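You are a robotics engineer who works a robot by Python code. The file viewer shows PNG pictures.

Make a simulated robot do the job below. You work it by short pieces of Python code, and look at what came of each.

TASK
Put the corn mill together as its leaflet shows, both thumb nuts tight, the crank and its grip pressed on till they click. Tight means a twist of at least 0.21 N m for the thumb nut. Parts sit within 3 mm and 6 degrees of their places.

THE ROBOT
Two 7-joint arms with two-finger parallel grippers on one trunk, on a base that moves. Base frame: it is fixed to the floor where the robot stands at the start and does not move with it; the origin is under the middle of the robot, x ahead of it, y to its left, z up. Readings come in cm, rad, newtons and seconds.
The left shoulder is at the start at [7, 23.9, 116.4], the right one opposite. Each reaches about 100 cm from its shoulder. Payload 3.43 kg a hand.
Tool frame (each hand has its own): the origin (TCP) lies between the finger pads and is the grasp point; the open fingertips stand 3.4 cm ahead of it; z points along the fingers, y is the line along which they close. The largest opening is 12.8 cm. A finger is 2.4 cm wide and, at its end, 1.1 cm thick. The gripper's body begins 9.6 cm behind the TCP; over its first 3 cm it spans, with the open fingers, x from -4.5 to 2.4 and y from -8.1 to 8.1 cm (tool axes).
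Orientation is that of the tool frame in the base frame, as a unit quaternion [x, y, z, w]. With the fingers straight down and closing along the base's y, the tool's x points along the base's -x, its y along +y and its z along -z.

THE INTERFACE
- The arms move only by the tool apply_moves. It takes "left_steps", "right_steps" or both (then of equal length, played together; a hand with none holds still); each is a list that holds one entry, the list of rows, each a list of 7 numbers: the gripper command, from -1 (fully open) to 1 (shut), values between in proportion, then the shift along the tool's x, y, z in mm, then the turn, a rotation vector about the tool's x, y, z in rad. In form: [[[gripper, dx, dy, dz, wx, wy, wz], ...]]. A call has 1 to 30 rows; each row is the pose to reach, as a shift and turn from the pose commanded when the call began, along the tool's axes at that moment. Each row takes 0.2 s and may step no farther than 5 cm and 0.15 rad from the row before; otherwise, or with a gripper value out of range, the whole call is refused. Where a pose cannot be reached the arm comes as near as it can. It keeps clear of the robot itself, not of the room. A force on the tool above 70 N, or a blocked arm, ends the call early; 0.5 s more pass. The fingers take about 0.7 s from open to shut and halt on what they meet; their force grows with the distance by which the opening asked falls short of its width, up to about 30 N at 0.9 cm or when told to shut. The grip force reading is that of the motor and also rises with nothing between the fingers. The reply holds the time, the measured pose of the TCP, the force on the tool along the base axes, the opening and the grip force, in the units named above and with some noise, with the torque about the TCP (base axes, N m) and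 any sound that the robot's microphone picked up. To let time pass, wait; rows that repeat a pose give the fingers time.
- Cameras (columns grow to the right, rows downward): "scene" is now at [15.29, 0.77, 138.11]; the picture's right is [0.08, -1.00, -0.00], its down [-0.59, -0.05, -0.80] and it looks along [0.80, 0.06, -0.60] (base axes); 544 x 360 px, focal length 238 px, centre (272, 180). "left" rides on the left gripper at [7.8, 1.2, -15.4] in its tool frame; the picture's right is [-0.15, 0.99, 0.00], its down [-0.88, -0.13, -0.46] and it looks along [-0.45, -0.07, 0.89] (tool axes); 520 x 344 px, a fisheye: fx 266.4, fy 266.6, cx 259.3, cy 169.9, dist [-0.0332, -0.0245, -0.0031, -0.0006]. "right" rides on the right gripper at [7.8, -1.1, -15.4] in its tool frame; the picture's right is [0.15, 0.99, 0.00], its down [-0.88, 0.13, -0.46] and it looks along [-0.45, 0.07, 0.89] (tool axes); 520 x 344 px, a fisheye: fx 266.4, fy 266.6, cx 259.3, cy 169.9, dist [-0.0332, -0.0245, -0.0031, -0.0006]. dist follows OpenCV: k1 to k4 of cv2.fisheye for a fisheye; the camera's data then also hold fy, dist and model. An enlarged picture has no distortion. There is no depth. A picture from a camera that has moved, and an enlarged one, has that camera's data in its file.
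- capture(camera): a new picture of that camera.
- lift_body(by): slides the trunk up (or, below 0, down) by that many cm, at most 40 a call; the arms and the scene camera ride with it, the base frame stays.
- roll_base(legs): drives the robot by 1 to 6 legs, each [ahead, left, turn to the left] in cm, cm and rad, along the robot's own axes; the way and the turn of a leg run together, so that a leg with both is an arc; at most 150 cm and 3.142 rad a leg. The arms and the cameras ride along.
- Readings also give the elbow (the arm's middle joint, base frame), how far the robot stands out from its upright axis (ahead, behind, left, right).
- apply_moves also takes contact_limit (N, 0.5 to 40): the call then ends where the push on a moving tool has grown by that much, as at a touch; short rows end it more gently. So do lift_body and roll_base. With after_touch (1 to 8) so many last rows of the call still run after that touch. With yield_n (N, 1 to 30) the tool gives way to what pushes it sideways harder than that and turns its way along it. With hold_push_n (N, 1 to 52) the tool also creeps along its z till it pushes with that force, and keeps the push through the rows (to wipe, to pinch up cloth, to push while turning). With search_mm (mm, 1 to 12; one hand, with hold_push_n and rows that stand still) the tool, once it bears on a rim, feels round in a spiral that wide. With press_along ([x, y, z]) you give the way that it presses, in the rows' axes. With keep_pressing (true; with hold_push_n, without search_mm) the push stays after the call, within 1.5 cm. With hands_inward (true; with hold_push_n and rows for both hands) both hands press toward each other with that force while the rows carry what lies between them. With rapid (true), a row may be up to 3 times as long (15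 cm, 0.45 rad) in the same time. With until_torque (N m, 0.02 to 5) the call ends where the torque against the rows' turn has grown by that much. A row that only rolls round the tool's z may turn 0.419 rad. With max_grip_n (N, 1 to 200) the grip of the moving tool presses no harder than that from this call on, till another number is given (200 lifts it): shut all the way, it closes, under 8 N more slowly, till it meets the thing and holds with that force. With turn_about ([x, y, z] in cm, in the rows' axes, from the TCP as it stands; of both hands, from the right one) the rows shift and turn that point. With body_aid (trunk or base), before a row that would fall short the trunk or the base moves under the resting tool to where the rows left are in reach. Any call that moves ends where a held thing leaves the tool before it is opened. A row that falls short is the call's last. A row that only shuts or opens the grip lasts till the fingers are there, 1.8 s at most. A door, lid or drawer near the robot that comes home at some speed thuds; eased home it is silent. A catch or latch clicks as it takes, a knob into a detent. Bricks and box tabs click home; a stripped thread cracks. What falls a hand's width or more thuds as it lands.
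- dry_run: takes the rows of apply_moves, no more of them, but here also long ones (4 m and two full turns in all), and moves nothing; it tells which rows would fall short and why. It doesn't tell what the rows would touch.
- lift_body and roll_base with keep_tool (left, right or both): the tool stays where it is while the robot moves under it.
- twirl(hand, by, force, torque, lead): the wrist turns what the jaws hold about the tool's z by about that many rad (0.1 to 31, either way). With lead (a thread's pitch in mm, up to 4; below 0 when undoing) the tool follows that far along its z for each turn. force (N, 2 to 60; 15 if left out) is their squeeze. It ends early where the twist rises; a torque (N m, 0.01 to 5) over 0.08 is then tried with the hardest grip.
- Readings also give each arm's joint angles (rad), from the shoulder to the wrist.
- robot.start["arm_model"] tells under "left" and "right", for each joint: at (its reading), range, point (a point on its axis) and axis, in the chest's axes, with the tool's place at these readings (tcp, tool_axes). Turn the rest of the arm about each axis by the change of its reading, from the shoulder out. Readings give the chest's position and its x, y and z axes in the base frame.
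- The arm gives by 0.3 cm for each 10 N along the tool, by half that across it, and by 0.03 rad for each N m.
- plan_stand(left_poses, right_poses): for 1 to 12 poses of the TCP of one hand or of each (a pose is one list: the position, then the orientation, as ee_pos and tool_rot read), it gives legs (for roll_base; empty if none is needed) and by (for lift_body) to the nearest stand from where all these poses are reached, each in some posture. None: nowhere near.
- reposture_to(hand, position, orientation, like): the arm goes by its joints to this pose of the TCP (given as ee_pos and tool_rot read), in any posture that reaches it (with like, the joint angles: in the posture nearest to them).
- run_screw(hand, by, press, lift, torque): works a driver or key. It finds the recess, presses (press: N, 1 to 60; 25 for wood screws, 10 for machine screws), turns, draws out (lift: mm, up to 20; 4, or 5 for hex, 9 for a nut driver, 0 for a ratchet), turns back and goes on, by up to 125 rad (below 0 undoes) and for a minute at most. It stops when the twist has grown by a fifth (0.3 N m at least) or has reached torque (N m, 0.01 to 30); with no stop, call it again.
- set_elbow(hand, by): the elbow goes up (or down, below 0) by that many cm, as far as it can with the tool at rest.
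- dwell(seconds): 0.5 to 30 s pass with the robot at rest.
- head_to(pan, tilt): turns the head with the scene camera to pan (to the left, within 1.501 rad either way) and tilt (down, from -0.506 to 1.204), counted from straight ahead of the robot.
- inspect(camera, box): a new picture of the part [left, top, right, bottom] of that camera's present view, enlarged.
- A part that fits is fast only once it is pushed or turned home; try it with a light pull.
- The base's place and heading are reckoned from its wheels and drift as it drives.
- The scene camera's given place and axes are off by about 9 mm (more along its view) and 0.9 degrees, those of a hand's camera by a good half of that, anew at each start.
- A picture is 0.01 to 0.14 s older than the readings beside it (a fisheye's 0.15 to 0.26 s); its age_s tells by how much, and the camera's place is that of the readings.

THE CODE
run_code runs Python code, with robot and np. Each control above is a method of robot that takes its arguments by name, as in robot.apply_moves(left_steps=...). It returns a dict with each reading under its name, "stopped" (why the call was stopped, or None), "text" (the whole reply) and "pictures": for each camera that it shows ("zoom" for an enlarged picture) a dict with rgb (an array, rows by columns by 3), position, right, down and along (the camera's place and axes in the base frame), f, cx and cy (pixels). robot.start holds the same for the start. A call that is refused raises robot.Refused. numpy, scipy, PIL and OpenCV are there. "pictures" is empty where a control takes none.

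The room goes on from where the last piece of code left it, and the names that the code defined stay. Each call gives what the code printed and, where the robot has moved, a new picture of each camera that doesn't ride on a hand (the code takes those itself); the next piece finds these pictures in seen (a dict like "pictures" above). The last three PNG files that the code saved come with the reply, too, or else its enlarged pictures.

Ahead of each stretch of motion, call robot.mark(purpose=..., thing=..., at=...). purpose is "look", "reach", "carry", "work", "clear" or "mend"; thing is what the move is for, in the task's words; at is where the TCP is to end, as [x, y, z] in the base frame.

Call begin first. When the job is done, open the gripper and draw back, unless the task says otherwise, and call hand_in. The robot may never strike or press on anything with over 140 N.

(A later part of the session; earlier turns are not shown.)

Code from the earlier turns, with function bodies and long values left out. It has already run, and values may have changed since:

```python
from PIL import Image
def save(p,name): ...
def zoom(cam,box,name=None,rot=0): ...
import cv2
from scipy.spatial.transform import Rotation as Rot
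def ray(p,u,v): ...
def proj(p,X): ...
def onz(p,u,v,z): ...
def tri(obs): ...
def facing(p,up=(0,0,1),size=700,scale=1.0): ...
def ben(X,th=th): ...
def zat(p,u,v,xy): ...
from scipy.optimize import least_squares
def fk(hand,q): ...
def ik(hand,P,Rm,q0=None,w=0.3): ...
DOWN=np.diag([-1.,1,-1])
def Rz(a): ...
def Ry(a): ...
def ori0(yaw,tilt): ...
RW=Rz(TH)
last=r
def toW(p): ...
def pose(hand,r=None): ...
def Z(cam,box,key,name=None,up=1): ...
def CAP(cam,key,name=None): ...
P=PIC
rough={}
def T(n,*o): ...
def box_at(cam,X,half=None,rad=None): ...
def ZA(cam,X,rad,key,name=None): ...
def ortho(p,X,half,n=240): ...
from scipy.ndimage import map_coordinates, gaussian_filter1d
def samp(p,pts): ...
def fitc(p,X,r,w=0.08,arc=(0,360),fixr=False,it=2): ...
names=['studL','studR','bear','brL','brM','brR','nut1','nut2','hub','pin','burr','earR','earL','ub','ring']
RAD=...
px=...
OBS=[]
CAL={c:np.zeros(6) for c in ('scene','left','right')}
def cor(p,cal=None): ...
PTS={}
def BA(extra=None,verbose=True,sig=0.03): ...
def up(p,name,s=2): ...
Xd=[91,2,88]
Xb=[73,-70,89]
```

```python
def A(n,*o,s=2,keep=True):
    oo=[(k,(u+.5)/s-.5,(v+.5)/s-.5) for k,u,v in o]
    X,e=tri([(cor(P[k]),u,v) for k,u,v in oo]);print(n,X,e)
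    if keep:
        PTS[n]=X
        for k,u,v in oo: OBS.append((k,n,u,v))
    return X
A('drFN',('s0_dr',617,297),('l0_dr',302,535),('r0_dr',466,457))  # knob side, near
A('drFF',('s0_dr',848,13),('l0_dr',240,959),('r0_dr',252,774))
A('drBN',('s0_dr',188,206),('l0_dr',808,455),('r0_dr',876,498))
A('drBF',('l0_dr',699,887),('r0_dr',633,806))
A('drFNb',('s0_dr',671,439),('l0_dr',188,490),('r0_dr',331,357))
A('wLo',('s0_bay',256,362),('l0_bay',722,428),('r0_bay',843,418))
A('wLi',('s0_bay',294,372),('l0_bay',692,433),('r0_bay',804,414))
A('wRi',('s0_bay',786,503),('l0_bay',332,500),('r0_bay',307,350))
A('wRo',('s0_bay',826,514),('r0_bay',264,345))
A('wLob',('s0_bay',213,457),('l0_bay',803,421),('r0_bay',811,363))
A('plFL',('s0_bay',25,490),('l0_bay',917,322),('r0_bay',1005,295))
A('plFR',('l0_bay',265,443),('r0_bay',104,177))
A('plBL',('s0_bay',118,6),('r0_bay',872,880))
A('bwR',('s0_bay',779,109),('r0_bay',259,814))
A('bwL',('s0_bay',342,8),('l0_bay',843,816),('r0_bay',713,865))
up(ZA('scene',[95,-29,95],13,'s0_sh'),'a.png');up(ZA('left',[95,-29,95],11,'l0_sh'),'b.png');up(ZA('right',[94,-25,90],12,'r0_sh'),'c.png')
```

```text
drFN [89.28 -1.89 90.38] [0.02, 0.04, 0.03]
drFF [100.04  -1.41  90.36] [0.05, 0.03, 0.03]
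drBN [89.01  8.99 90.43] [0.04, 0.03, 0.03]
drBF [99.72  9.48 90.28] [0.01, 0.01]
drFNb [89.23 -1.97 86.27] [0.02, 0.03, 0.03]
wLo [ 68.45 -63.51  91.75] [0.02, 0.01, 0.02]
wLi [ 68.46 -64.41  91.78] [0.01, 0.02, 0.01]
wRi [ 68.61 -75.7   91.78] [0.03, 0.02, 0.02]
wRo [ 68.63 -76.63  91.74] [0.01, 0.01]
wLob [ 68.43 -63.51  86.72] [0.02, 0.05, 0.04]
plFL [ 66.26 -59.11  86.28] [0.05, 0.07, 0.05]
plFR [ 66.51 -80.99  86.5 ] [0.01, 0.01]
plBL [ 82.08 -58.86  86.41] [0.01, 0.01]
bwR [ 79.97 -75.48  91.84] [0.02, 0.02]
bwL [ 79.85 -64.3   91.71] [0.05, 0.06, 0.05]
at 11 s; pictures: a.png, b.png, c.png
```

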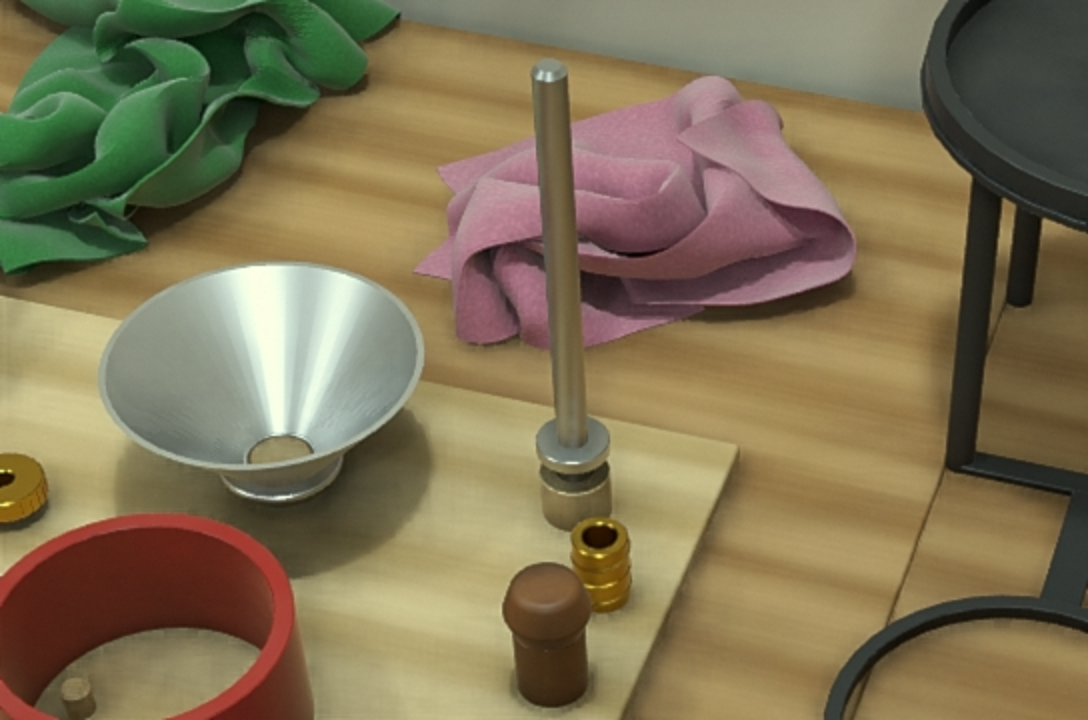

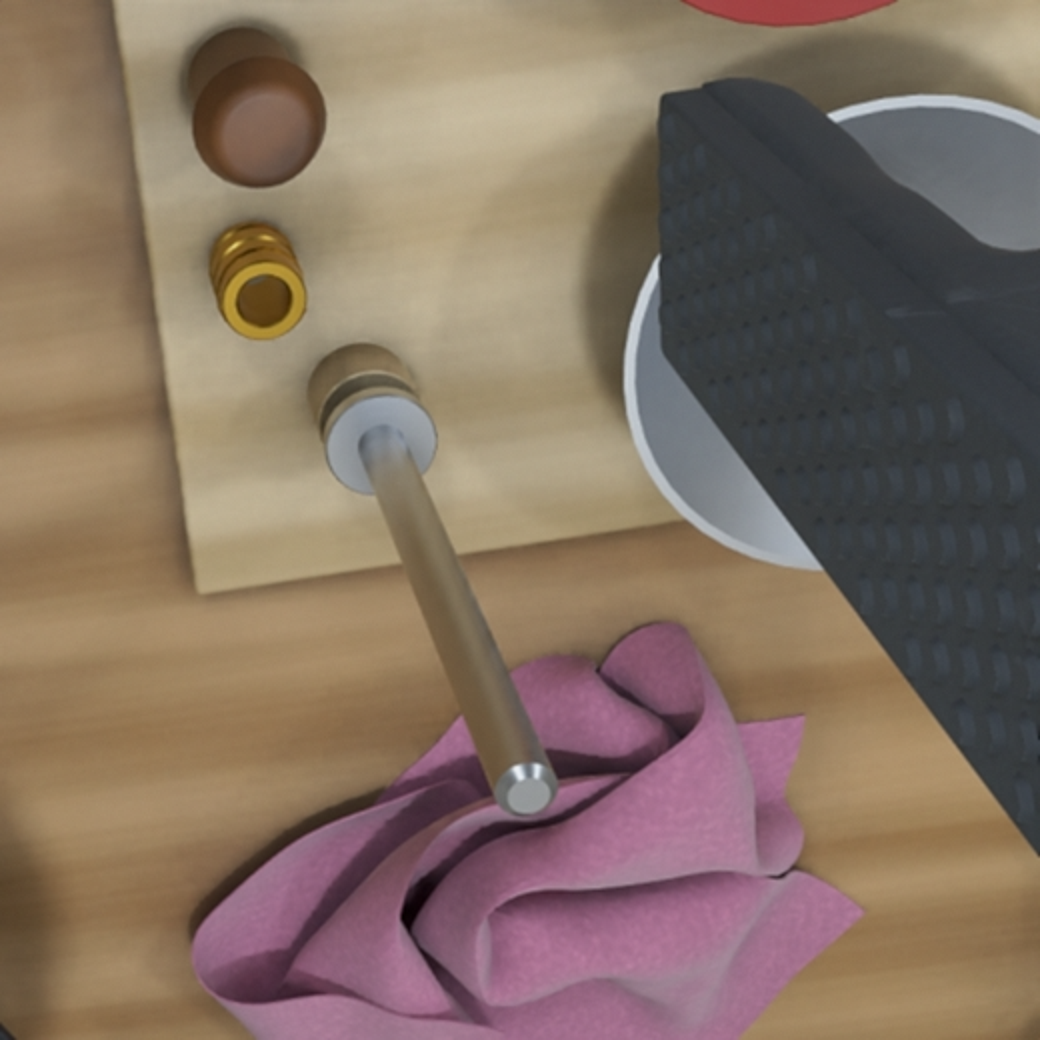

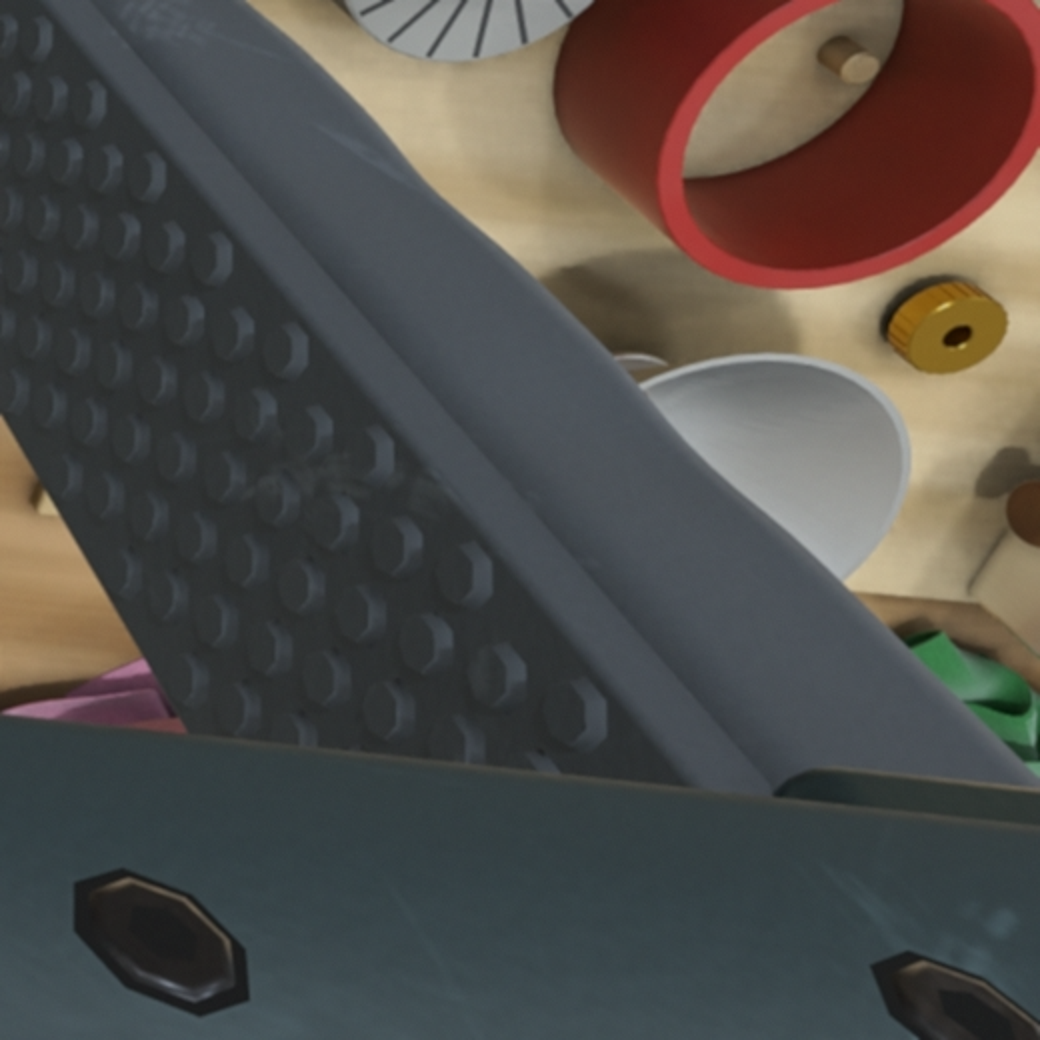

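```python
A('shaft',('s0_sh',549,66),('l0_sh',527,795))
A('collar',('s0_sh',573,440),('l0_sh',381,444))
A('screw',('s0_sh',600,537),('l0_sh',263.5,301))
A('boardBR',('s0_sh',739,445),('l0_sh',199,593))
A('grip',('s0_sh',546,583),('l0_sh',260,138),keep=False)
A('peg',('s0_sh',75,688),('r0_sh',858,66))
BA()
tp,tR=pose('left')
for s in (1,-1): print(proj(cor(P['l0_sh']),tp+tR@np.array([1.2*s,6.4,3.4]))*2, proj(P['l0_sh'],tp+tR@np.array([1.2*s,6.4,3.4]))*2)
up(ZA('left',tp+tR@np.array([0,6.4,3.0]),2.5,'l0_fp'),'a.png');up(ZA('left',tp+tR@np.array([0,-6.4,3.0]),2.5,'l0_fm'),'b.png');up(ZA('scene',tp+tR@np.array([0,0,-2]),8,'s0_f'),'c.png')
```

```text
shaft [ 95.65 -29.83 105.58] [0.01, 0.01]
collar [ 95.66 -29.8   89.58] [0.01, 0.01]
screw [ 91.64 -32.34  88.98] [0.01, 0.01]
boardBR [101.19 -34.57  86.  ] [0.02, 0.02]
grip [ 86.78 -32.27  91.21] [0.04, 0.04]
peg [ 80.37 -16.67  87.11] [0.06, 0.06]
scene [ 0.5   0.59 -0.35] [-0.24  0.   -0.73] sd [0.25 0.28 0.38] [0.12 0.17 0.18]
left [-0.06  0.02 -0.2 ] [-0.25  0.53  0.16] sd [0.28 0.23 0.33] [0.12 0.13 0.21]
right [0.26 0.16 0.2 ] [-0.14 -0.48  0.22] sd [0.3  0.23 0.33] [0.11 0.13 0.21]
bear [ 74.26 -69.93  94.96] sd [0.29 0.29 0.59] res [0.01, 0.01, 0.01]
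boardBR [101.12 -34.64  86.11] sd [0.52 0.34 0.69] res [0.01, 0.01]
brL [64.96 -7.82 87.23] sd [0.33 0.53 0.67] res [0.01, 0.01, 0.0]
brM [ 65.18 -16.79  87.23] sd [0.31 0.45 0.67] res [0.01, 0.01, 0.0]
brR [ 65.41 -25.76  87.23] sd [0.29 0.37 0.67] res [0.0, 0.01, 0.0]
burr [ 77.26 -30.41  89.55] sd [0.33 0.34 0.65] res [0.01, 0.01, 0.01]
bwL [ 79.78 -64.28  91.9 ] sd [0.33 0.26 0.62] res [0.06, 0.07, 0.06]
bwR [ 79.93 -75.42  91.98] sd [0.35 0.33 0.63] res [0.02, 0.02]
collar [ 95.6  -29.89  89.7 ] sd [0.47 0.36 0.66] res [0.0, 0.0]
drBF [99.6   9.24 90.46] sd [0.57 0.74 0.67] res [0.01, 0.01]
drBN [88.93  8.76 90.6 ] sd [0.48 0.71 0.65] res [0.05, 0.03, 0.03]
drFF [99.93 -1.59 90.52] sd [0.54 0.62 0.66] res [0.04, 0.02, 0.02]
drFN [89.2  -2.08 90.55] sd [0.46 0.6  0.65] res [0.02, 0.04, 0.02]
drFNb [89.15 -2.16 86.45] sd [0.46 0.6  0.69] res [0.01, 0.03, 0.02]
earL [78.05  8.24 87.98] sd [0.41 0.69 0.67] res [0.0, 0.01, 0.01]
earR [78.8  -9.69 87.98] sd [0.37 0.52 0.67] res [0.01, 0.01, 0.0]
hub [ 70.28 -15.62  88.66] sd [0.32 0.46 0.66] res [0.02, 0.0, 0.02]
nut1 [65.6  -2.19 87.57] sd [0.34 0.59 0.67] res [0.01, 0.01, 0.01]
nut2 [88.96 -9.12 87.57] sd [0.44 0.53 0.67] res [0.02, 0.01, 0.01]
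peg [ 80.32 -16.81  87.3 ] sd [0.37 0.46 0.68] res [0.05, 0.05]
pin [ 70.51 -24.58  91.47] sd [0.3  0.38 0.63] res [0.01, 0.03, 0.04]
plBL [ 82.03 -58.85  86.58] sd [0.35 0.25 0.68] res [0.0, 0.0]
plFL [ 66.26 -59.1   86.48] sd [0.27 0.24 0.67] res [0.04, 0.07, 0.04]
plFR [ 66.5  -80.9   86.71] sd [0.29 0.37 0.68] res [0.0, 0.0]
ring [ 80.6  -19.79  91.36] sd [0.36 0.43 0.63] res [0.0, 0.01, 0.01]
screw [ 91.58 -32.43  89.11] sd [0.43 0.34 0.66] res [0.01, 0.01]
shaft [ 95.59 -29.92 105.66] sd [0.46 0.36 0.52] res [0.01, 0.01]
studL [ 74.13 -60.95 108.77] sd [0.29 0.24 0.47] res [0.01, 0.02, 0.01]
studR [ 74.4  -78.9  108.77] sd [0.3  0.35 0.47] res [0.01, 0.02, 0.01]
ub [78.4  -0.76 88.41] sd [0.39 0.6  0.67] res [0.03, 0.03, 0.01]
wLi [ 68.44 -64.38  91.97] sd [0.27 0.25 0.62] res [0.01, 0.01, 0.01]
wLo [ 68.43 -63.48  91.94] sd [0.27 0.25 0.62] res [0.02, 0.01, 0.02]
wLob [ 68.42 -63.49  86.93] sd [0.28 0.25 0.67] res [0.02, 0.04, 0.03]
wRi [ 68.59 -75.63  91.97] sd [0.28 0.32 0.62] res [0.02, 0.02, 0.02]
wRo [ 68.62 -76.56  91.92] sd [0.29 0.33 0.63] res [0.01, 0.01]
[[668.64 144.15]] [[693.21 153.88]]
[[668.98 399.65]] [[693.15 412.49]]
at 11 s; pictures: a.png, b.png, c.png
```

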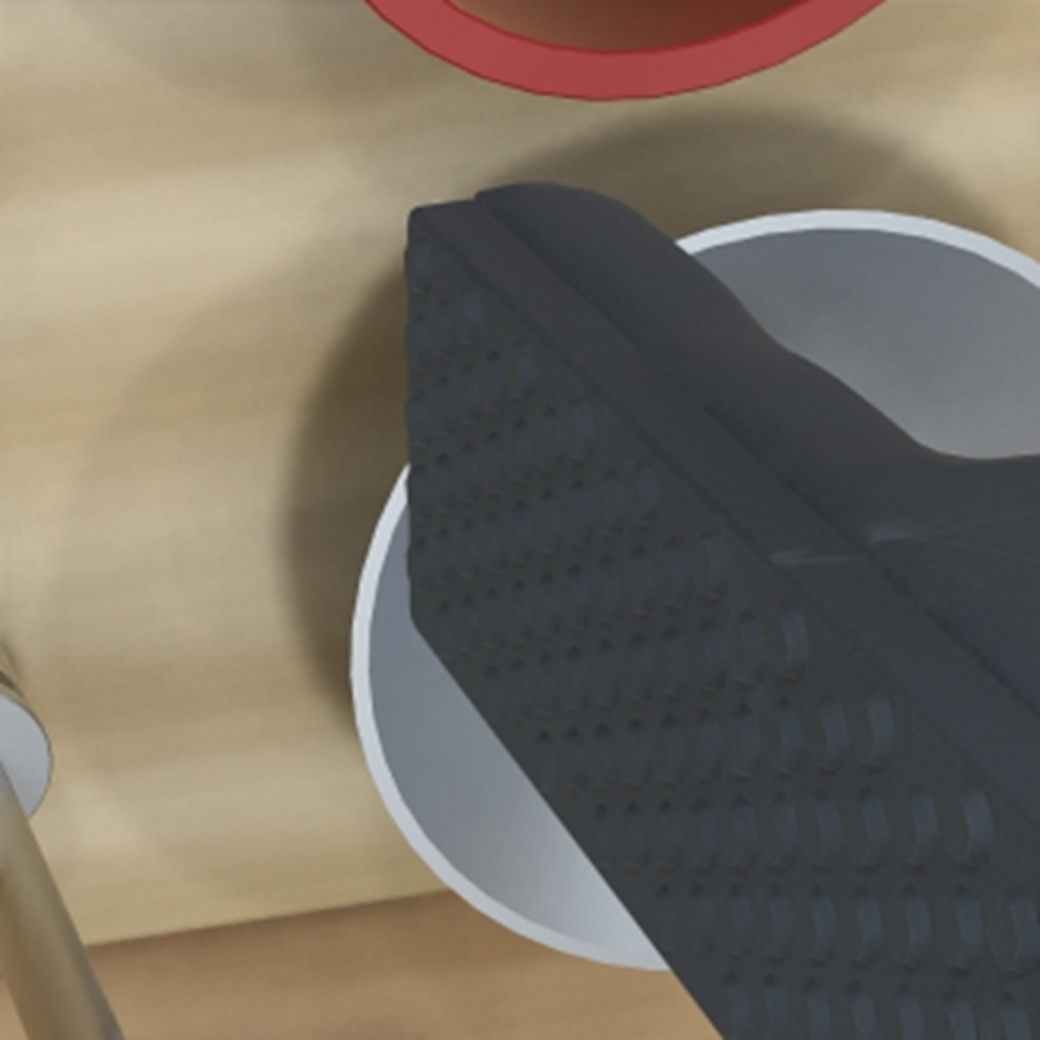

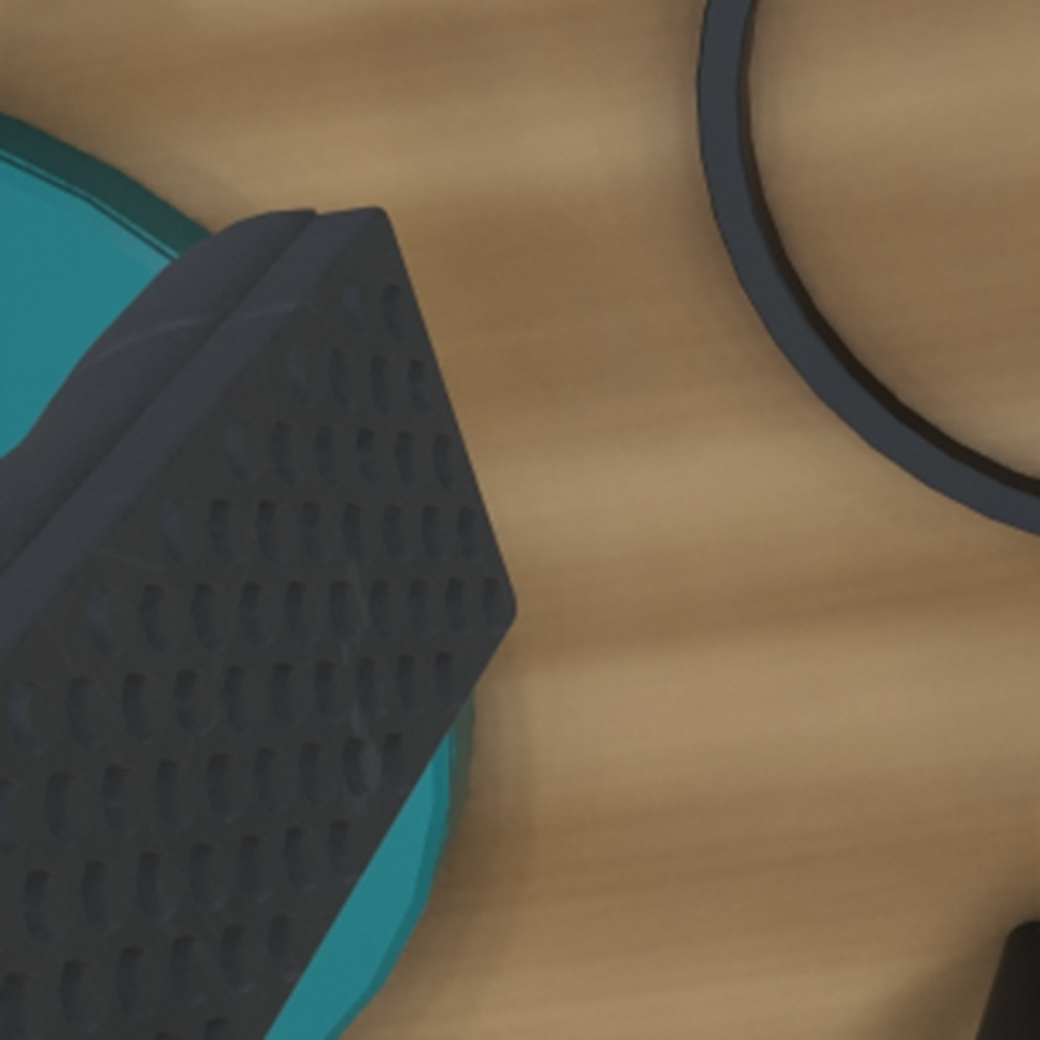

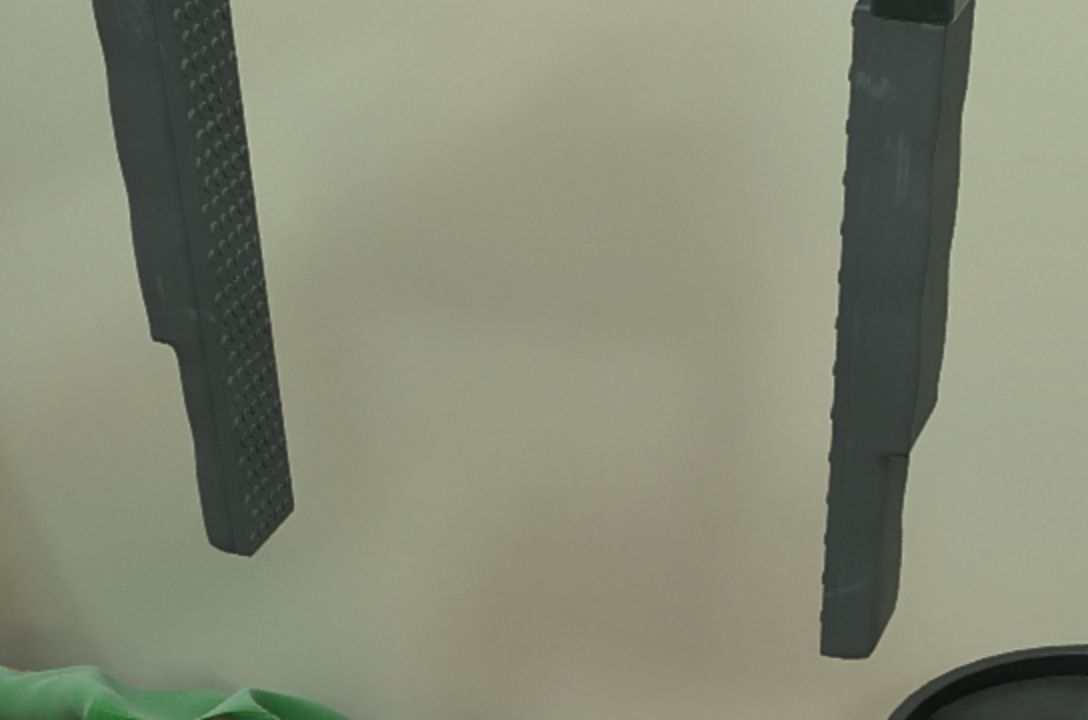

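```python
FOBS=[]   # (pic, known W point, u, v)
def F(k,tpt,u,v,s=2,hand='left',r=None):
    tp,tR=pose(hand,r); FOBS.append((k,tp+tR@np.array(tpt,float),(u+.5)/s-.5,(v+.5)/s-.5))
F('l0_fp',[1.2,6.4,3.4],410,207);F('l0_fp',[-1.2,6.4,3.4],412,620);F('l0_fm',[1.2,-6.4,3.4],384,205);F('l0_fm',[-1.2,-6.4,3.4],518,610)
F('s0_f',[1.2,6.4,3.4],251,557);F('s0_f',[-1.2,6.4,3.4],295,510);F('s0_f',[1.2,-6.4,3.4],820,657)
def fres(cal):
    out=[]
    for k,X,u,v in FOBS:
        o,d=ray(cor(P[k],cal),u,v);w=X-o;out.append(w-d*(w@d))
    return np.array(out)
def ex(cal,pt): return list((fres(cal)/0.05).ravel())+list((pt['shaft']-pt['collar'])[:2]/0.05)
BA(ex,verbose=False);print(CAL,fres(CAL));print({n:PTS[n] for n in ['bear','studL','studR','drFN','shaft','brM']})
G={'left':-1.0,'right':-1.0}
def gw(w): return float(np.clip(1-2*w/12.8,-1,1))
def rows_for(hand,wps,smooth=3,start=None):
    # wps: list of dict(p,R,g,v,w); v cm/row
    p0,R0_=start or pose(hand); ks=[(0,p0,R0_,G[hand])]
    for w in wps:
        t,pp,RR,gg=ks[-1]; p=np.array(w.get('p',pp),float);Rm=w.get('R',RR);g=w.get('g',gg)
        ang=np.linalg.norm(Rot.from_matrix(RR.T@Rm).as_rotvec())
        ks.append((t+max(np.linalg.norm(p-pp)/w.get('v',4.5),ang/w.get('w',0.135),w.get('n',0.3)),p,Rm,g))
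    Tt=ks[-1][0]; N=int(np.ceil(Tt+smooth-1e-6)); sc=(N-smooth)/Tt
    ts=np.array([k[0] for k in ks])*sc
    from scipy.spatial.transform import Slerp
    sl=Slerp(ts,Rot.from_matrix([R0_.T@k[2] for k in ks])); rows=[];path=[]
    for i in range(1,N+1):
        tt=np.clip(np.linspace(i-smooth,i,25),0,ts[-1])
        p=np.array([np.interp(tt,ts,[k[1][j] for k in ks]).mean() for j in range(3)]); g=np.interp(tt,ts,[k[3] for k in ks]).mean()
        rv=sl(tt).mean().as_rotvec(); rows.append([float(np.clip(g,-1,1))]+[float(x) for x in np.r_[10*R0_.T@(p-p0),rv]]);path.append(p)
    return rows,np.array(path)
def show(r,hand='left'):
    p,Rm=pose(hand,r); F_=RW.T@np.array(r[hand+'_contact_force']);Tq=RW.T@np.array(r[hand+'_torque'])
    e=Rot.from_matrix(Rm@DOWN.T).as_euler('ZYX',degrees=True)
    print(f"t={r['time_s']} {hand} p={p} yaw/tilt/roll={np.array([e[0],-e[1],e[2]])} F={F_} T={Tq} w={r[hand+'_gripper_width']} gf={r[hand+'_gripper_force']} q={np.array(r[hand+'_joint angles'])} stop={r['stopped']}")
    std=set(robot.start.keys())
    for k in r:
        if k not in std and k!='taken': print('   ',k,':',r[k])
def go(wps,right=None,smooth=3,dry=False,**kw):
    global last
    a={}
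    if wps: rl,pl_=rows_for('left',wps,smooth)
    if right: rr,_=rows_for('right',right,smooth)
    if wps and right:
        n=max(len(rl),len(rr)); rl+=[rl[-1]]*(n-len(rl)); rr+=[rr[-1]]*(n-len(rr))
    if wps: a['left_steps']=[rl]
    if right: a['right_steps']=[rr]
    if dry:
        print('rows',[len(v[0]) for v in a.values()],robot.dry_run(**a)['text']);return pl_ if wps else None
    last=robot.apply_moves(**a,**kw)
    if wps: G['left']=rl[-1][0];show(last)
    if right: G['right']=rr[-1][0];show(last,'right')
    return last
def mark(purpose,thing,p): robot.mark(purpose=purpose,thing=thing,at=[round(float(x),1) for x in RW@np.array(p,float)])
chest=RW.T@np.array(last['chest position']);print('chest',chest)
Rp=ori0(64,55); camp=np.array([74.3-42*np.cos(np.radians(65)),-70-42*np.sin(np.radians(65)),119]); Pp=camp-Rp@np.array([7.8,-1.1,-15.4]);print('park',Pp)
q,e=ik('right',Pp-chest,Rp);print(q,e,fk('right',q)[2][3]+chest)
fm=(PTS['drFN']+PTS['drFF'])/2; Rd=ori0(92.1,0); gd=fm-1.2*Rd[:,0]
go([dict(p=[gd[0],gd[1],103],R=Rd)],right=[dict(p=Pp,R=Rp)],dry=True)
print('cloth',onz(cor(P['l0_dr']),60,475,88),onz(cor(P['l0_dr']),180,512,88))
```

```text
{'scene': array([ 0.29,  0.3 ,  0.56, -0.  ,  0.  , -0.01]), 'left': array([ 0.25,  0.33,  0.45, -0.  ,  0.01,  0.01]), 'right': array([ 0.64,  0.52,  0.91, -0.  , -0.01,  0.01])} [[-0.02 -0.02 -0.01]
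 [ 0.04 -0.03  0.01]
 [-0.04  0.02 -0.02]
 [ 0.04  0.03  0.  ]
 [-0.02  0.   -0.03]
 [ 0.03 -0.02  0.04]
 [-0.01  0.05  0.  ]]
{'bear': array([ 74.78, -69.52,  94.77]), 'studL': array([ 74.67, -60.6 , 108.5 ]), 'studR': array([ 74.9 , -78.45, 108.5 ]), 'drFN': array([89.82, -2.09, 90.42]), 'shaft': array([ 96.09, -29.78, 105.43]), 'brM': array([ 65.9 , -16.65,  87.09])}
chest [ 21.72 -57.77 128.32]
park [ 63.05 -92.22 116.56]
[ 0.51  0.67  0.55  2.44 -1.25  2.01 -3.  ] 7.170320167686099 [  46.67 -109.72  101.49]
rows [15, 15] right hand would fall short: row 10, 11, 12, 13, 14, 15 (row 10: joint 7 at its end (1 is at the shoulder); short by 0.8 cm and 0.052 rad; another posture of the arm reaches the last pose; with body_aid the robot looks for a place from which the rows are in reach)
cloth [101.13  -3.07  88.  ] [104.28   3.48  88.  ]
at 11 s; pictures: scene
```

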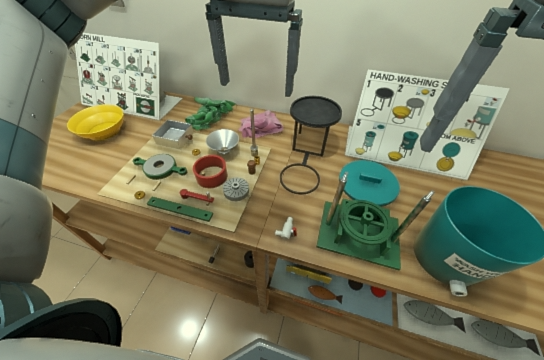

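```python
def Rx(a): return Rot.from_rotvec([a,0,0]).as_matrix()
def ori(yaw,tilt=0,roll=0): return Rz(np.radians(yaw))@Ry(-np.radians(tilt))@Rx(np.radians(roll))@DOWN
MOUNT={}
for h,k in (('left','l0'),('right','r0')):
    tp,tR=pose(h);p=P[k];MOUNT[h]=(tR.T@(p['position']-tp),tR.T@np.stack([p['right'],p['down'],p['along']],1))
print(MOUNT)
def vcam(h,tp,tR):
    q=dict(P[h[0]+'0']);q['position']=tp+tR@MOUNT[h][0];q['right'],q['down'],q['along']=(tR@MOUNT[h][1]).T;return q
test=[[74.3,-70,87],[74.3,-70,100],[74.3,-70,112],[74.3,-70,122],[74.3,-61,110],[74.3,-79,110],[74.3,-79,124],[64,-70,88]]
for yaw,tilt,roll in [(-15,0,40),(-12,0,45),(0,15,45),(10,20,45)]:
    Rp=ori(yaw,tilt,roll); camp=np.array([74.3-38*np.cos(np.radians(65)),-70-38*np.sin(np.radians(65)),126]); Pp=camp-Rp@MOUNT['right'][0]
    q,e=ik('right',Pp-chest,Rp);print(yaw,tilt,roll,Pp,q,round(e,2),fk('right',q)[2][3]+chest,'tips',Pp+Rp@[0,7.5,3.4],Pp+Rp@[0,-7.5,3.4]);print(proj(vcam('right',Pp,Rp),test).T)
print('bucket rim',tri([(cor(P['r0']),152,140),(cor(P['s0']),495,212)]))
```

```text
{'left': (array([  7.76,   1.1 , -15.19]), array([[-0.15, -0.88, -0.45],
       [ 0.99, -0.13, -0.07],
       [-0.  , -0.45,  0.89]])), 'right': (array([  7.62,  -1.2 , -15.42]), array([[ 0.15, -0.88, -0.45],
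       [ 0.99,  0.13,  0.07],
       [-0.  , -0.45,  0.89]]))}
-15 0 40 [ 68.4  -95.95 114.96] [ 0.51  0.86  0.24  2.03 -1.36  2.01 -2.11] 0.01 [  44.5  -114.65  106.08] tips [ 70.46 -88.29 117.18] [ 67.48 -99.39 107.54]
[[272.   323.09 384.96 443.57 396.18 340.78 439.04 273.38]
 [ 79.19  95.49 119.24 146.73 101.58 133.56 183.7   30.31]]
-12 0 45 [ 68.14 -94.53 115.95] [ 0.52  0.81  0.28  2.02 -1.31  2.01 -2.12] 0.01 [  45.42 -113.39  104.96] tips [ 69.74 -86.99 118.85] [ 67.53 -97.36 108.24]
[[246.06 296.93 359.06 418.85 370.58 314.45 414.53 248.68]
 [ 85.05 101.28 124.43 150.75 106.81 139.06 187.26  36.04]]
0 15 45 [ 68.2  -92.69 118.27] [ 0.58  0.77  0.28  2.06 -1.3   2.01 -2.36] 0.01 [  47.4  -112.27  105.01] tips [ 67.45 -84.98 121.07] [ 70.2  -95.59 110.82]
[[229.33 272.73 325.46 376.16 342.05 278.03 361.69 248.35]
 [ 67.76  98.15 138.39 180.9  125.32 139.09 213.85  22.2 ]]
10 20 45 [ 66.64 -91.03 119.16] [ 0.6   0.76  0.26  2.08 -1.22  2.01 -2.47] 0.01 [  48.05 -112.    105.2 ] tips [ 64.32 -83.61 121.89] [ 69.74 -93.42 111.92]
[[208.51 246.14 292.49 337.84 310.84 245.3  319.56 235.34]
 [ 74.39 110.91 157.77 205.71 147.03 152.22 236.34  31.86]]
bucket rim (array([ 71.54, -88.87, 109.72]), [0.63, 0.63])
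at 11 s; pictures: none, as the robot has not moved
```

```python
for i in range(3): print(robot.capture(camera='left')['pictures']['left']['position'],robot.capture(camera='right')['pictures']['right']['position'])
up(Z('scene',[410,175,544,305],'s0_bk'),'a.png');up(Z('right',[95,70,215,195],'r0_bk'),'b.png')
tp,tR=pose('right');up(ZA('right',tp+tR@np.array([0,0,3.0]),9,'r0_f'),'c.png')
```

```text
[ 79.9   -4.05 141.34] [ 81.34 -45.12 146.82]
[ 79.9   -4.05 141.34] [ 81.34 -45.12 146.82]
[ 79.9   -4.05 141.34] [ 81.34 -45.12 146.82]
at 11 s; pictures: a.png, b.png, c.png
```

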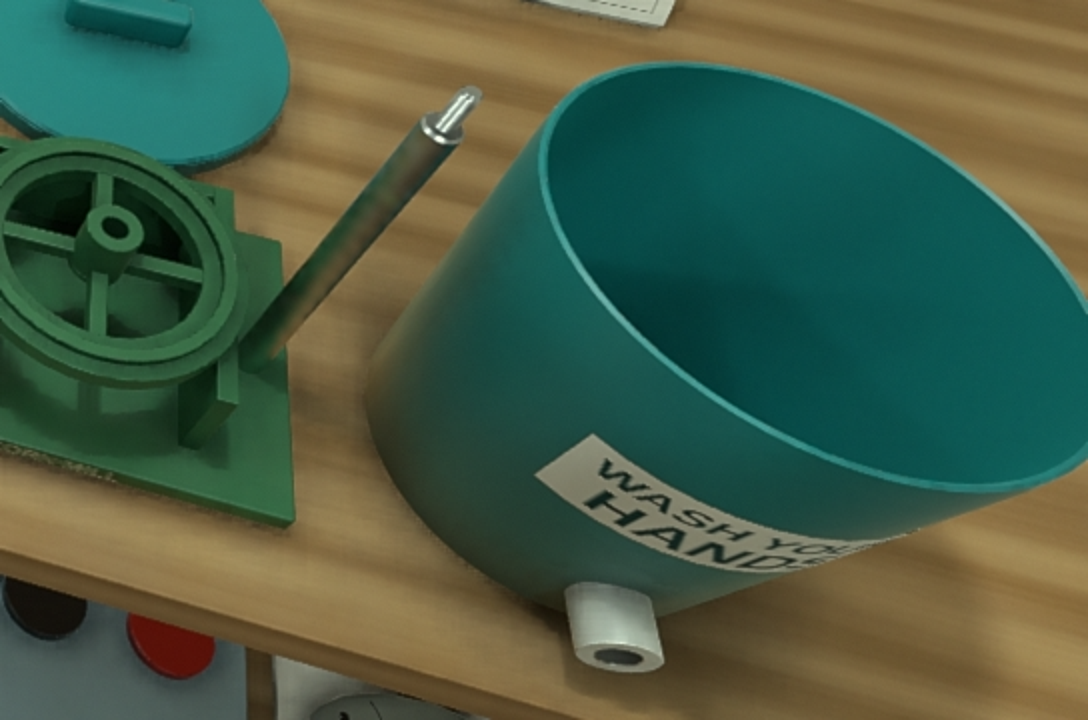

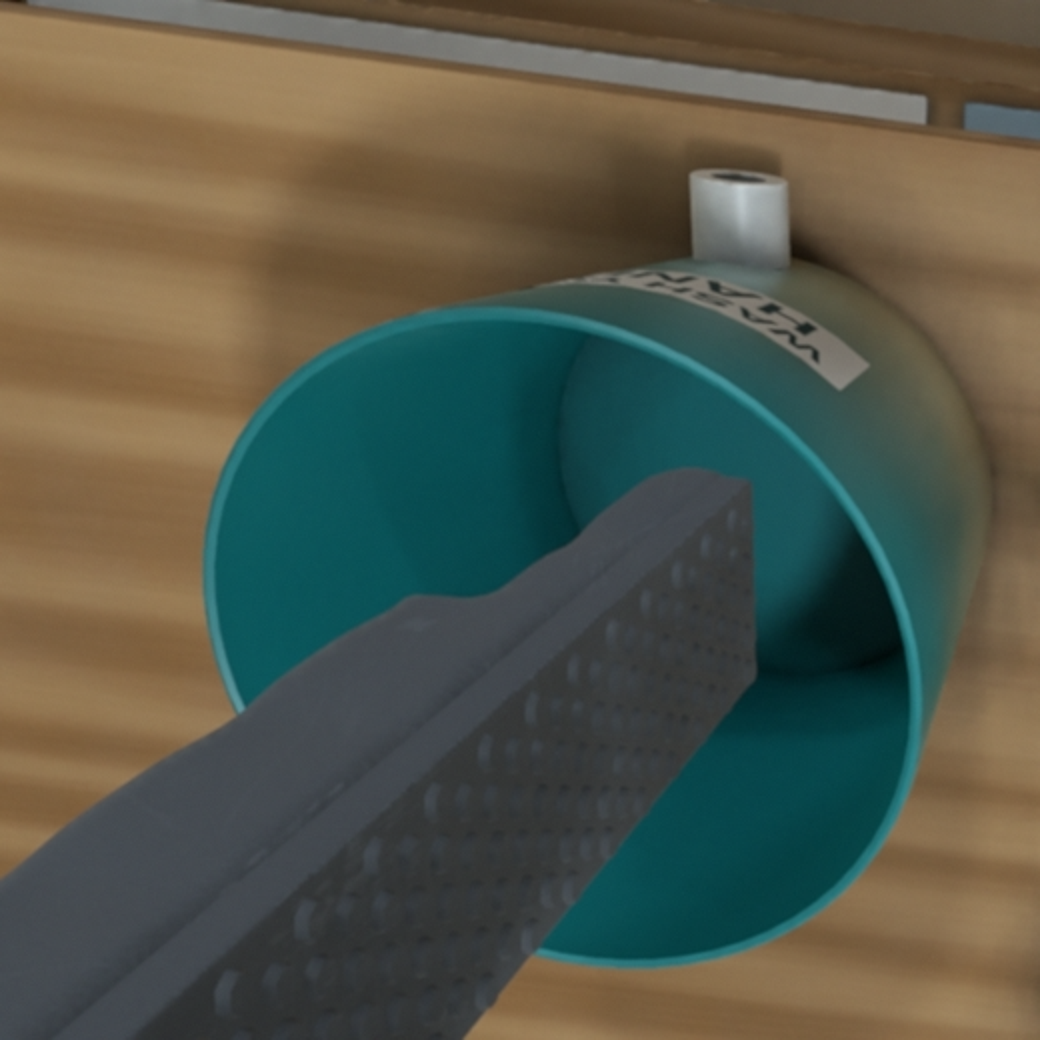

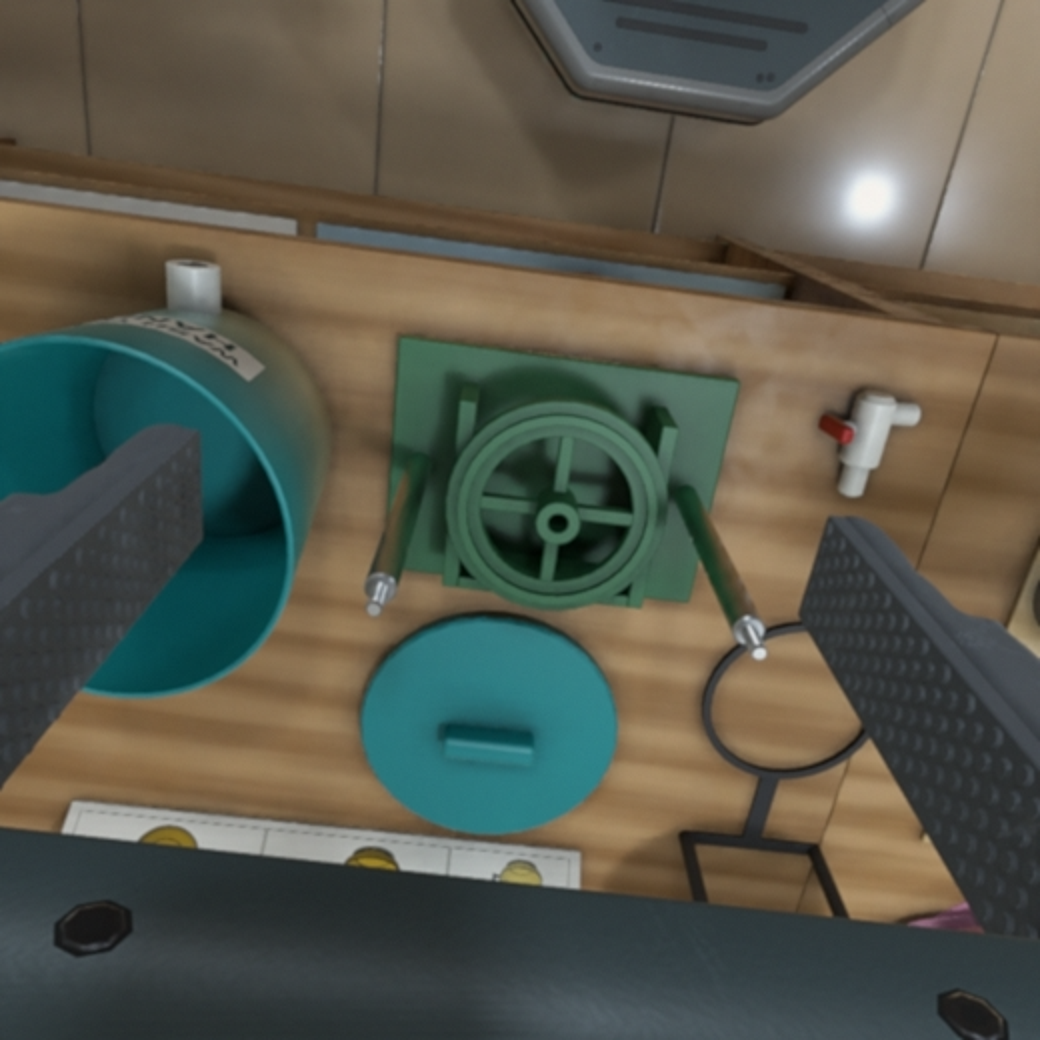

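```python
def circ3(obs,x0,s=2):
    def f(c):
        return [np.hypot(*(onz(cor(P[k]),u/s,v/s,c[2])[:2]-c[:2]))-c[3] for k,pts in obs for u,v in pts]
    r=least_squares(f,x0);return r.x,np.abs(r.fun).max()
print('bucket',circ3([('s0_bk',[(538,170),(670,61),(900,130),(1060,262),(1000,493),(800,445),(620,325)]),('r0_bk',[(204,570),(480,307),(800,440),(923,700),(650,968),(290,380)])],[77,-95,106,11]))
print('hopper',circ3([('s0_sh',[(99,380),(280,262),(425,355),(240,471),(380,425),(150,303)]),('l0_sh',[(624,380),(940,95),(800,567),(690,510)]),('r0_sh',[(770,354),(911,460),(870,555)])],[94,-17,91,5.5]))
for yaw,tilt,roll,az,D,zc in [(-25,0,25,57,42,127),(-28,0,30,55,42,126),(-22,0,30,60,44,127),(-20,10,25,57,42,126)]:
    Rp=ori(yaw,tilt,roll); camp=np.array([74.5-D*np.cos(np.radians(az)),-69.7-D*np.sin(np.radians(az)),zc]); Pp=camp-Rp@MOUNT['right'][0]
    q,e=ik('right',Pp-chest,Rp);print(yaw,tilt,roll,Pp,q,round(e,2),fk('right',q)[2][3]+chest,'tips',Pp+Rp@[0,7.5,3.4],Pp+Rp@[0,-7.5,3.4]);print(proj(vcam('right',Pp,Rp),test).T)
    go(None,right=[dict(p=Pp,R=Rp)],dry=True)
```

```text
bucket (array([ 74.92, -92.37, 104.11,   9.36]), np.float64(0.1365068795549913))
hopper (array([ 94.08, -18.45,  92.  ,   5.9 ]), np.float64(0.15130854328628995))
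-25 0 25 [  61.75 -101.25  113.54] [ 1.6   1.66 -1.39  2.2  -1.21  1.37 -2.16] 0.01 [  27.53 -124.68  128.93] tips [ 65.23 -93.79 113.63] [  59.48 -106.11  107.29]
[[351.09 398.13 451.58 498.22 462.65 412.29 488.01 348.46]
 [ 90.95 110.7  137.89 167.85 115.5  155.84 208.91  45.34]]
rows [11] every row is in reach
-28 0 30 [ 61.25 -99.96 113.25] [ 1.62  1.71 -1.45  2.24 -1.19  1.27 -2.14] 0.01 [  25.46 -124.6   128.6 ] tips [ 65.09 -92.72 114.06] [  58.99 -104.19  106.56]
[[332.64 381.82 437.98 487.55 448.04 399.05 479.01 327.67]
 [ 83.01 101.26 126.79 155.26 102.23 148.41 198.89  37.72]]
rows [11] every row is in reach
-22 0 30 [  62.84 -102.55  114.25] [ 1.61  1.67 -1.42  2.11 -1.12  1.35 -2.33] 0.01 [  27.06 -124.67  128.82] tips [ 65.91 -94.95 115.06] [  61.05 -106.99  107.56]
[[334.45 381.66 435.02 482.3  444.79 398.18 475.12 333.74]
 [ 87.04 105.26 130.04 157.19 110.29 145.69 193.33  42.51]]
rows [11] every row is in reach
-20 10 25 [  63.47 -101.14  114.07] [ 1.61  1.67 -1.4   2.24 -1.31  1.3  -2.26] 0.01 [  27.14 -124.67  128.9 ] tips [ 66.28 -93.4  114.15] [  62.66 -106.55  107.91]
[[352.11 396.75 446.36 488.53 460.78 404.45 472.22 357.59]
 [ 75.53 104.26 142.54 183.22 122.79 152.35 221.91  30.66]]
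rows [11] every row is in reach
at 11 s; pictures: scene
```

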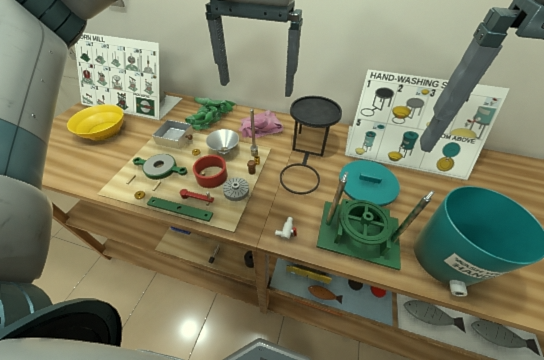

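```python
F('r0_f',[1.2,6.4,3.4],829,517,hand='right');F('r0_f',[-1.2,6.4,3.4],798,614,hand='right');F('r0_bk',[1.2,-6.4,3.4],752,480,hand='right');F('r0_bk',[-1.2,-6.4,3.4],757,674,hand='right')
Rp=ori(-22,0,34); camp=np.array([74.5-42*np.cos(np.radians(59)),-69.7-42*np.sin(np.radians(59)),127]); Pp=camp-Rp@MOUNT['right'][0];print(Pp,Pp+Rp@[0,-7.5,3.4])
mark('reach','drawer',[gd[0],gd[1],91])
go([dict(p=[gd[0]-3,gd[1]-5,114],R=ori(80)),dict(p=[gd[0],gd[1],101],R=Rd)],right=[dict(p=Pp,R=Rp,n=12)])
print(RW.T@np.array(last['right_elbow']),last['chest position'])
CAP('left','l1','a.png');CAP('right','r1','b.png')
def mountchk(h,k):
    tp,tR=pose(h);p=P[k];print(h,tR.T@(p['position']-tp),np.degrees(Rot.from_matrix(tR.T@np.stack([p['right'],p['down'],p['along']],1)@MOUNT[h][1].T).as_rotvec()))
mountchk('left','l1');mountchk('right','r1')
```

```text
[ 63.54 -99.64 114.89] [  61.92 -103.64  107.88]
t=15.8 left p=[ 95.07  -0.68 101.12] yaw/tilt/roll=[91.93 -0.1  -0.06] F=[-0.37  0.62 -0.4 ] T=[ 0.    0.   -0.01] w=12.79 gf=0.0 q=[ 1.57  0.77 -1.72  0.69 -1.46  1.47 -1.61] stop=None
    left joints allow a turn about the tool's z of : [1.396, -4.538]
    right joints allow a turn about the tool's z of : [5.236, -0.698]
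t=15.8 right p=[ 63.48 -99.81 115.06] yaw/tilt/roll=[-21.86  -0.01  33.97] F=[-0.59  0.16  0.7 ] T=[0.01 0.   0.01] w=12.82 gf=0.1 q=[ 1.4   1.67 -1.22  2.15 -1.07  1.26 -2.31] stop=None
    left joints allow a turn about the tool's z of : [1.396, -4.538]
    right joints allow a turn about the tool's z of : [5.236, -0.698]
[  27.3  -124.78  129.58] [44.16, -43.2, 128.18]
left [  7.6    1.18 -15.24] [ 0.02 -0.14  0.1 ]
right [  7.92  -1.22 -15.22] [ 0.08 -0.18 -0.14]
at 16 s; pictures: scene, a.png, b.png
```

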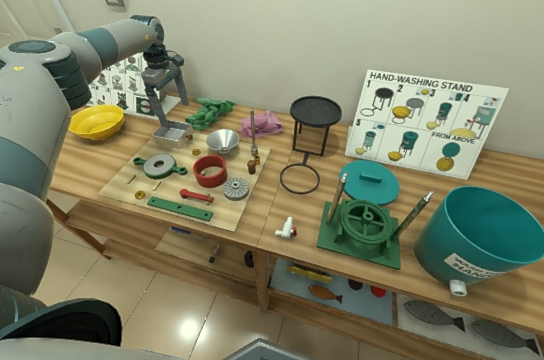

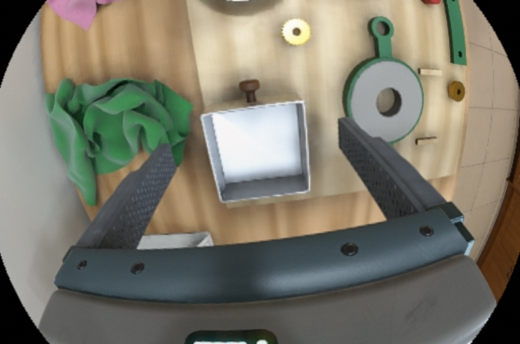

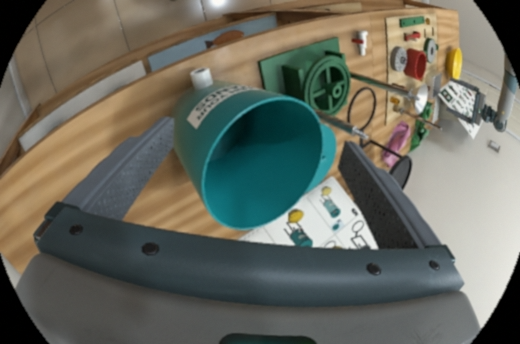

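```python
RAD.update(studL=0.29,studR=0.29,bear=0.62,brL=.51,brM=.71,brR=.51,nut1=.46,nut2=.46,burr=.68,earR=.9,earL=.9,ub=5.07,ring=5.42,screw=.68,hub=1.03,pin=0.3,shaft=0.38)
def hough(p,X,r,S=0.6,step=0.03,arc=(0,360)):
    an=np.radians(np.linspace(arc[0],arc[1],40,endpoint=False)); D=np.stack([np.cos(an),np.sin(an),0*an],1)
    g=np.arange(-S,S+1e-6,step); C=np.array(X)+np.stack(np.meshgrid(g,g,[0]),-1).reshape(-1,3)
    d=samp(p,C[:,None]+D*(r+0.04))-samp(p,C[:,None]+D*(r-0.04))
    sc=np.sqrt(np.linalg.norm(d,axis=2)).mean(1); return C[sc.argmax()]
def tile(p,X,half,circs=(),label='',n=300):
    im=np.ascontiguousarray(ortho(p,X,half,n))
    for Xc,r in circs:
        for a in np.linspace(0,2*np.pi,16,endpoint=False):
            x=(n-1)/2-(Xc[1]+r*np.sin(a)-X[1])*n/2/half;y=(n-1)/2-(Xc[0]+r*np.cos(a)-X[0])*n/2/half
            cv2.circle(im,(int(round(x)),int(round(y))),1,(255,0,255),-1)
    cv2.putText(im,label,(2,14),0,0.5,(255,255,0),1);return im
def mosaic(tiles,name,cols=4):
    tiles=list(tiles); cols=min(cols,len(tiles))
    while len(tiles)%cols: tiles.append(np.zeros_like(tiles[0]))
    Image.fromarray(np.vstack([np.hstack(tiles[i:i+cols]) for i in range(0,len(tiles),cols)])).save(name)
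PEND={}
def auto(cam,tag,ns,name,S=0.7):
    tiles=[]
    for n in ns:
        k=tag+'_'+n; p=ZA(cam,PTS[n],max(3.,RAD[n]+1.5),k)
        if p is None: continue
        q=cor(p); X=hough(q,PTS[n],RAD[n],S); X,r_,e=fitc(q,X,RAD[n],w=0.07)
        print(k,(X-PTS[n])[:2],round(r_,3),round(e,3)); PEND[k]=(k,n,*proj(q,X)[0])
        tiles.append(tile(q,PTS[n],max(1.8,RAD[n]+1),[(X,r_)],k))
    mosaic(tiles,name)
def accept(*ks):
    for k in ks: OBS.append(PEND.pop(k))
LOG={'l1':last}
auto('left','l1',['nut1','nut2','earR','ub','brL','brM'],'a.png')
auto('right','r1',['studL','studR','bear','burr','brL','brR','nut1','ring'],'b.png',S=1.2)
up(ZA('left',[95,3,89],8,'l1_dr'),'c.png')
```

```text
l1_nut1 [0.15 0.33] 0.432 0.005
l1_nut2 [0.03 0.36] 0.479 0.0
l1_earR [0.08 0.37] 0.932 0.003
l1_ub [0.18 0.35] 5.015 0.008
l1_brL [0.16 0.38] 0.495 0.004
r1_studL [ 0.01 -0.33] 0.299 0.011
r1_studR [ 0.06 -0.23] 0.299 0.004
r1_bear [ 0.04 -0.31] 0.609 0.006
r1_burr [ 0.04 -0.42] 0.695 0.017
r1_brL [ 0.02 -0.82] 0.477 0.012
r1_brR [ 0.02 -0.64] 0.482 0.008
r1_nut1 [ 0.03 -0.76] 0.43 0.019
r1_ring [-0.01 -0.69] 5.368 0.014
at 16 s; pictures: a.png, b.png, c.png
```

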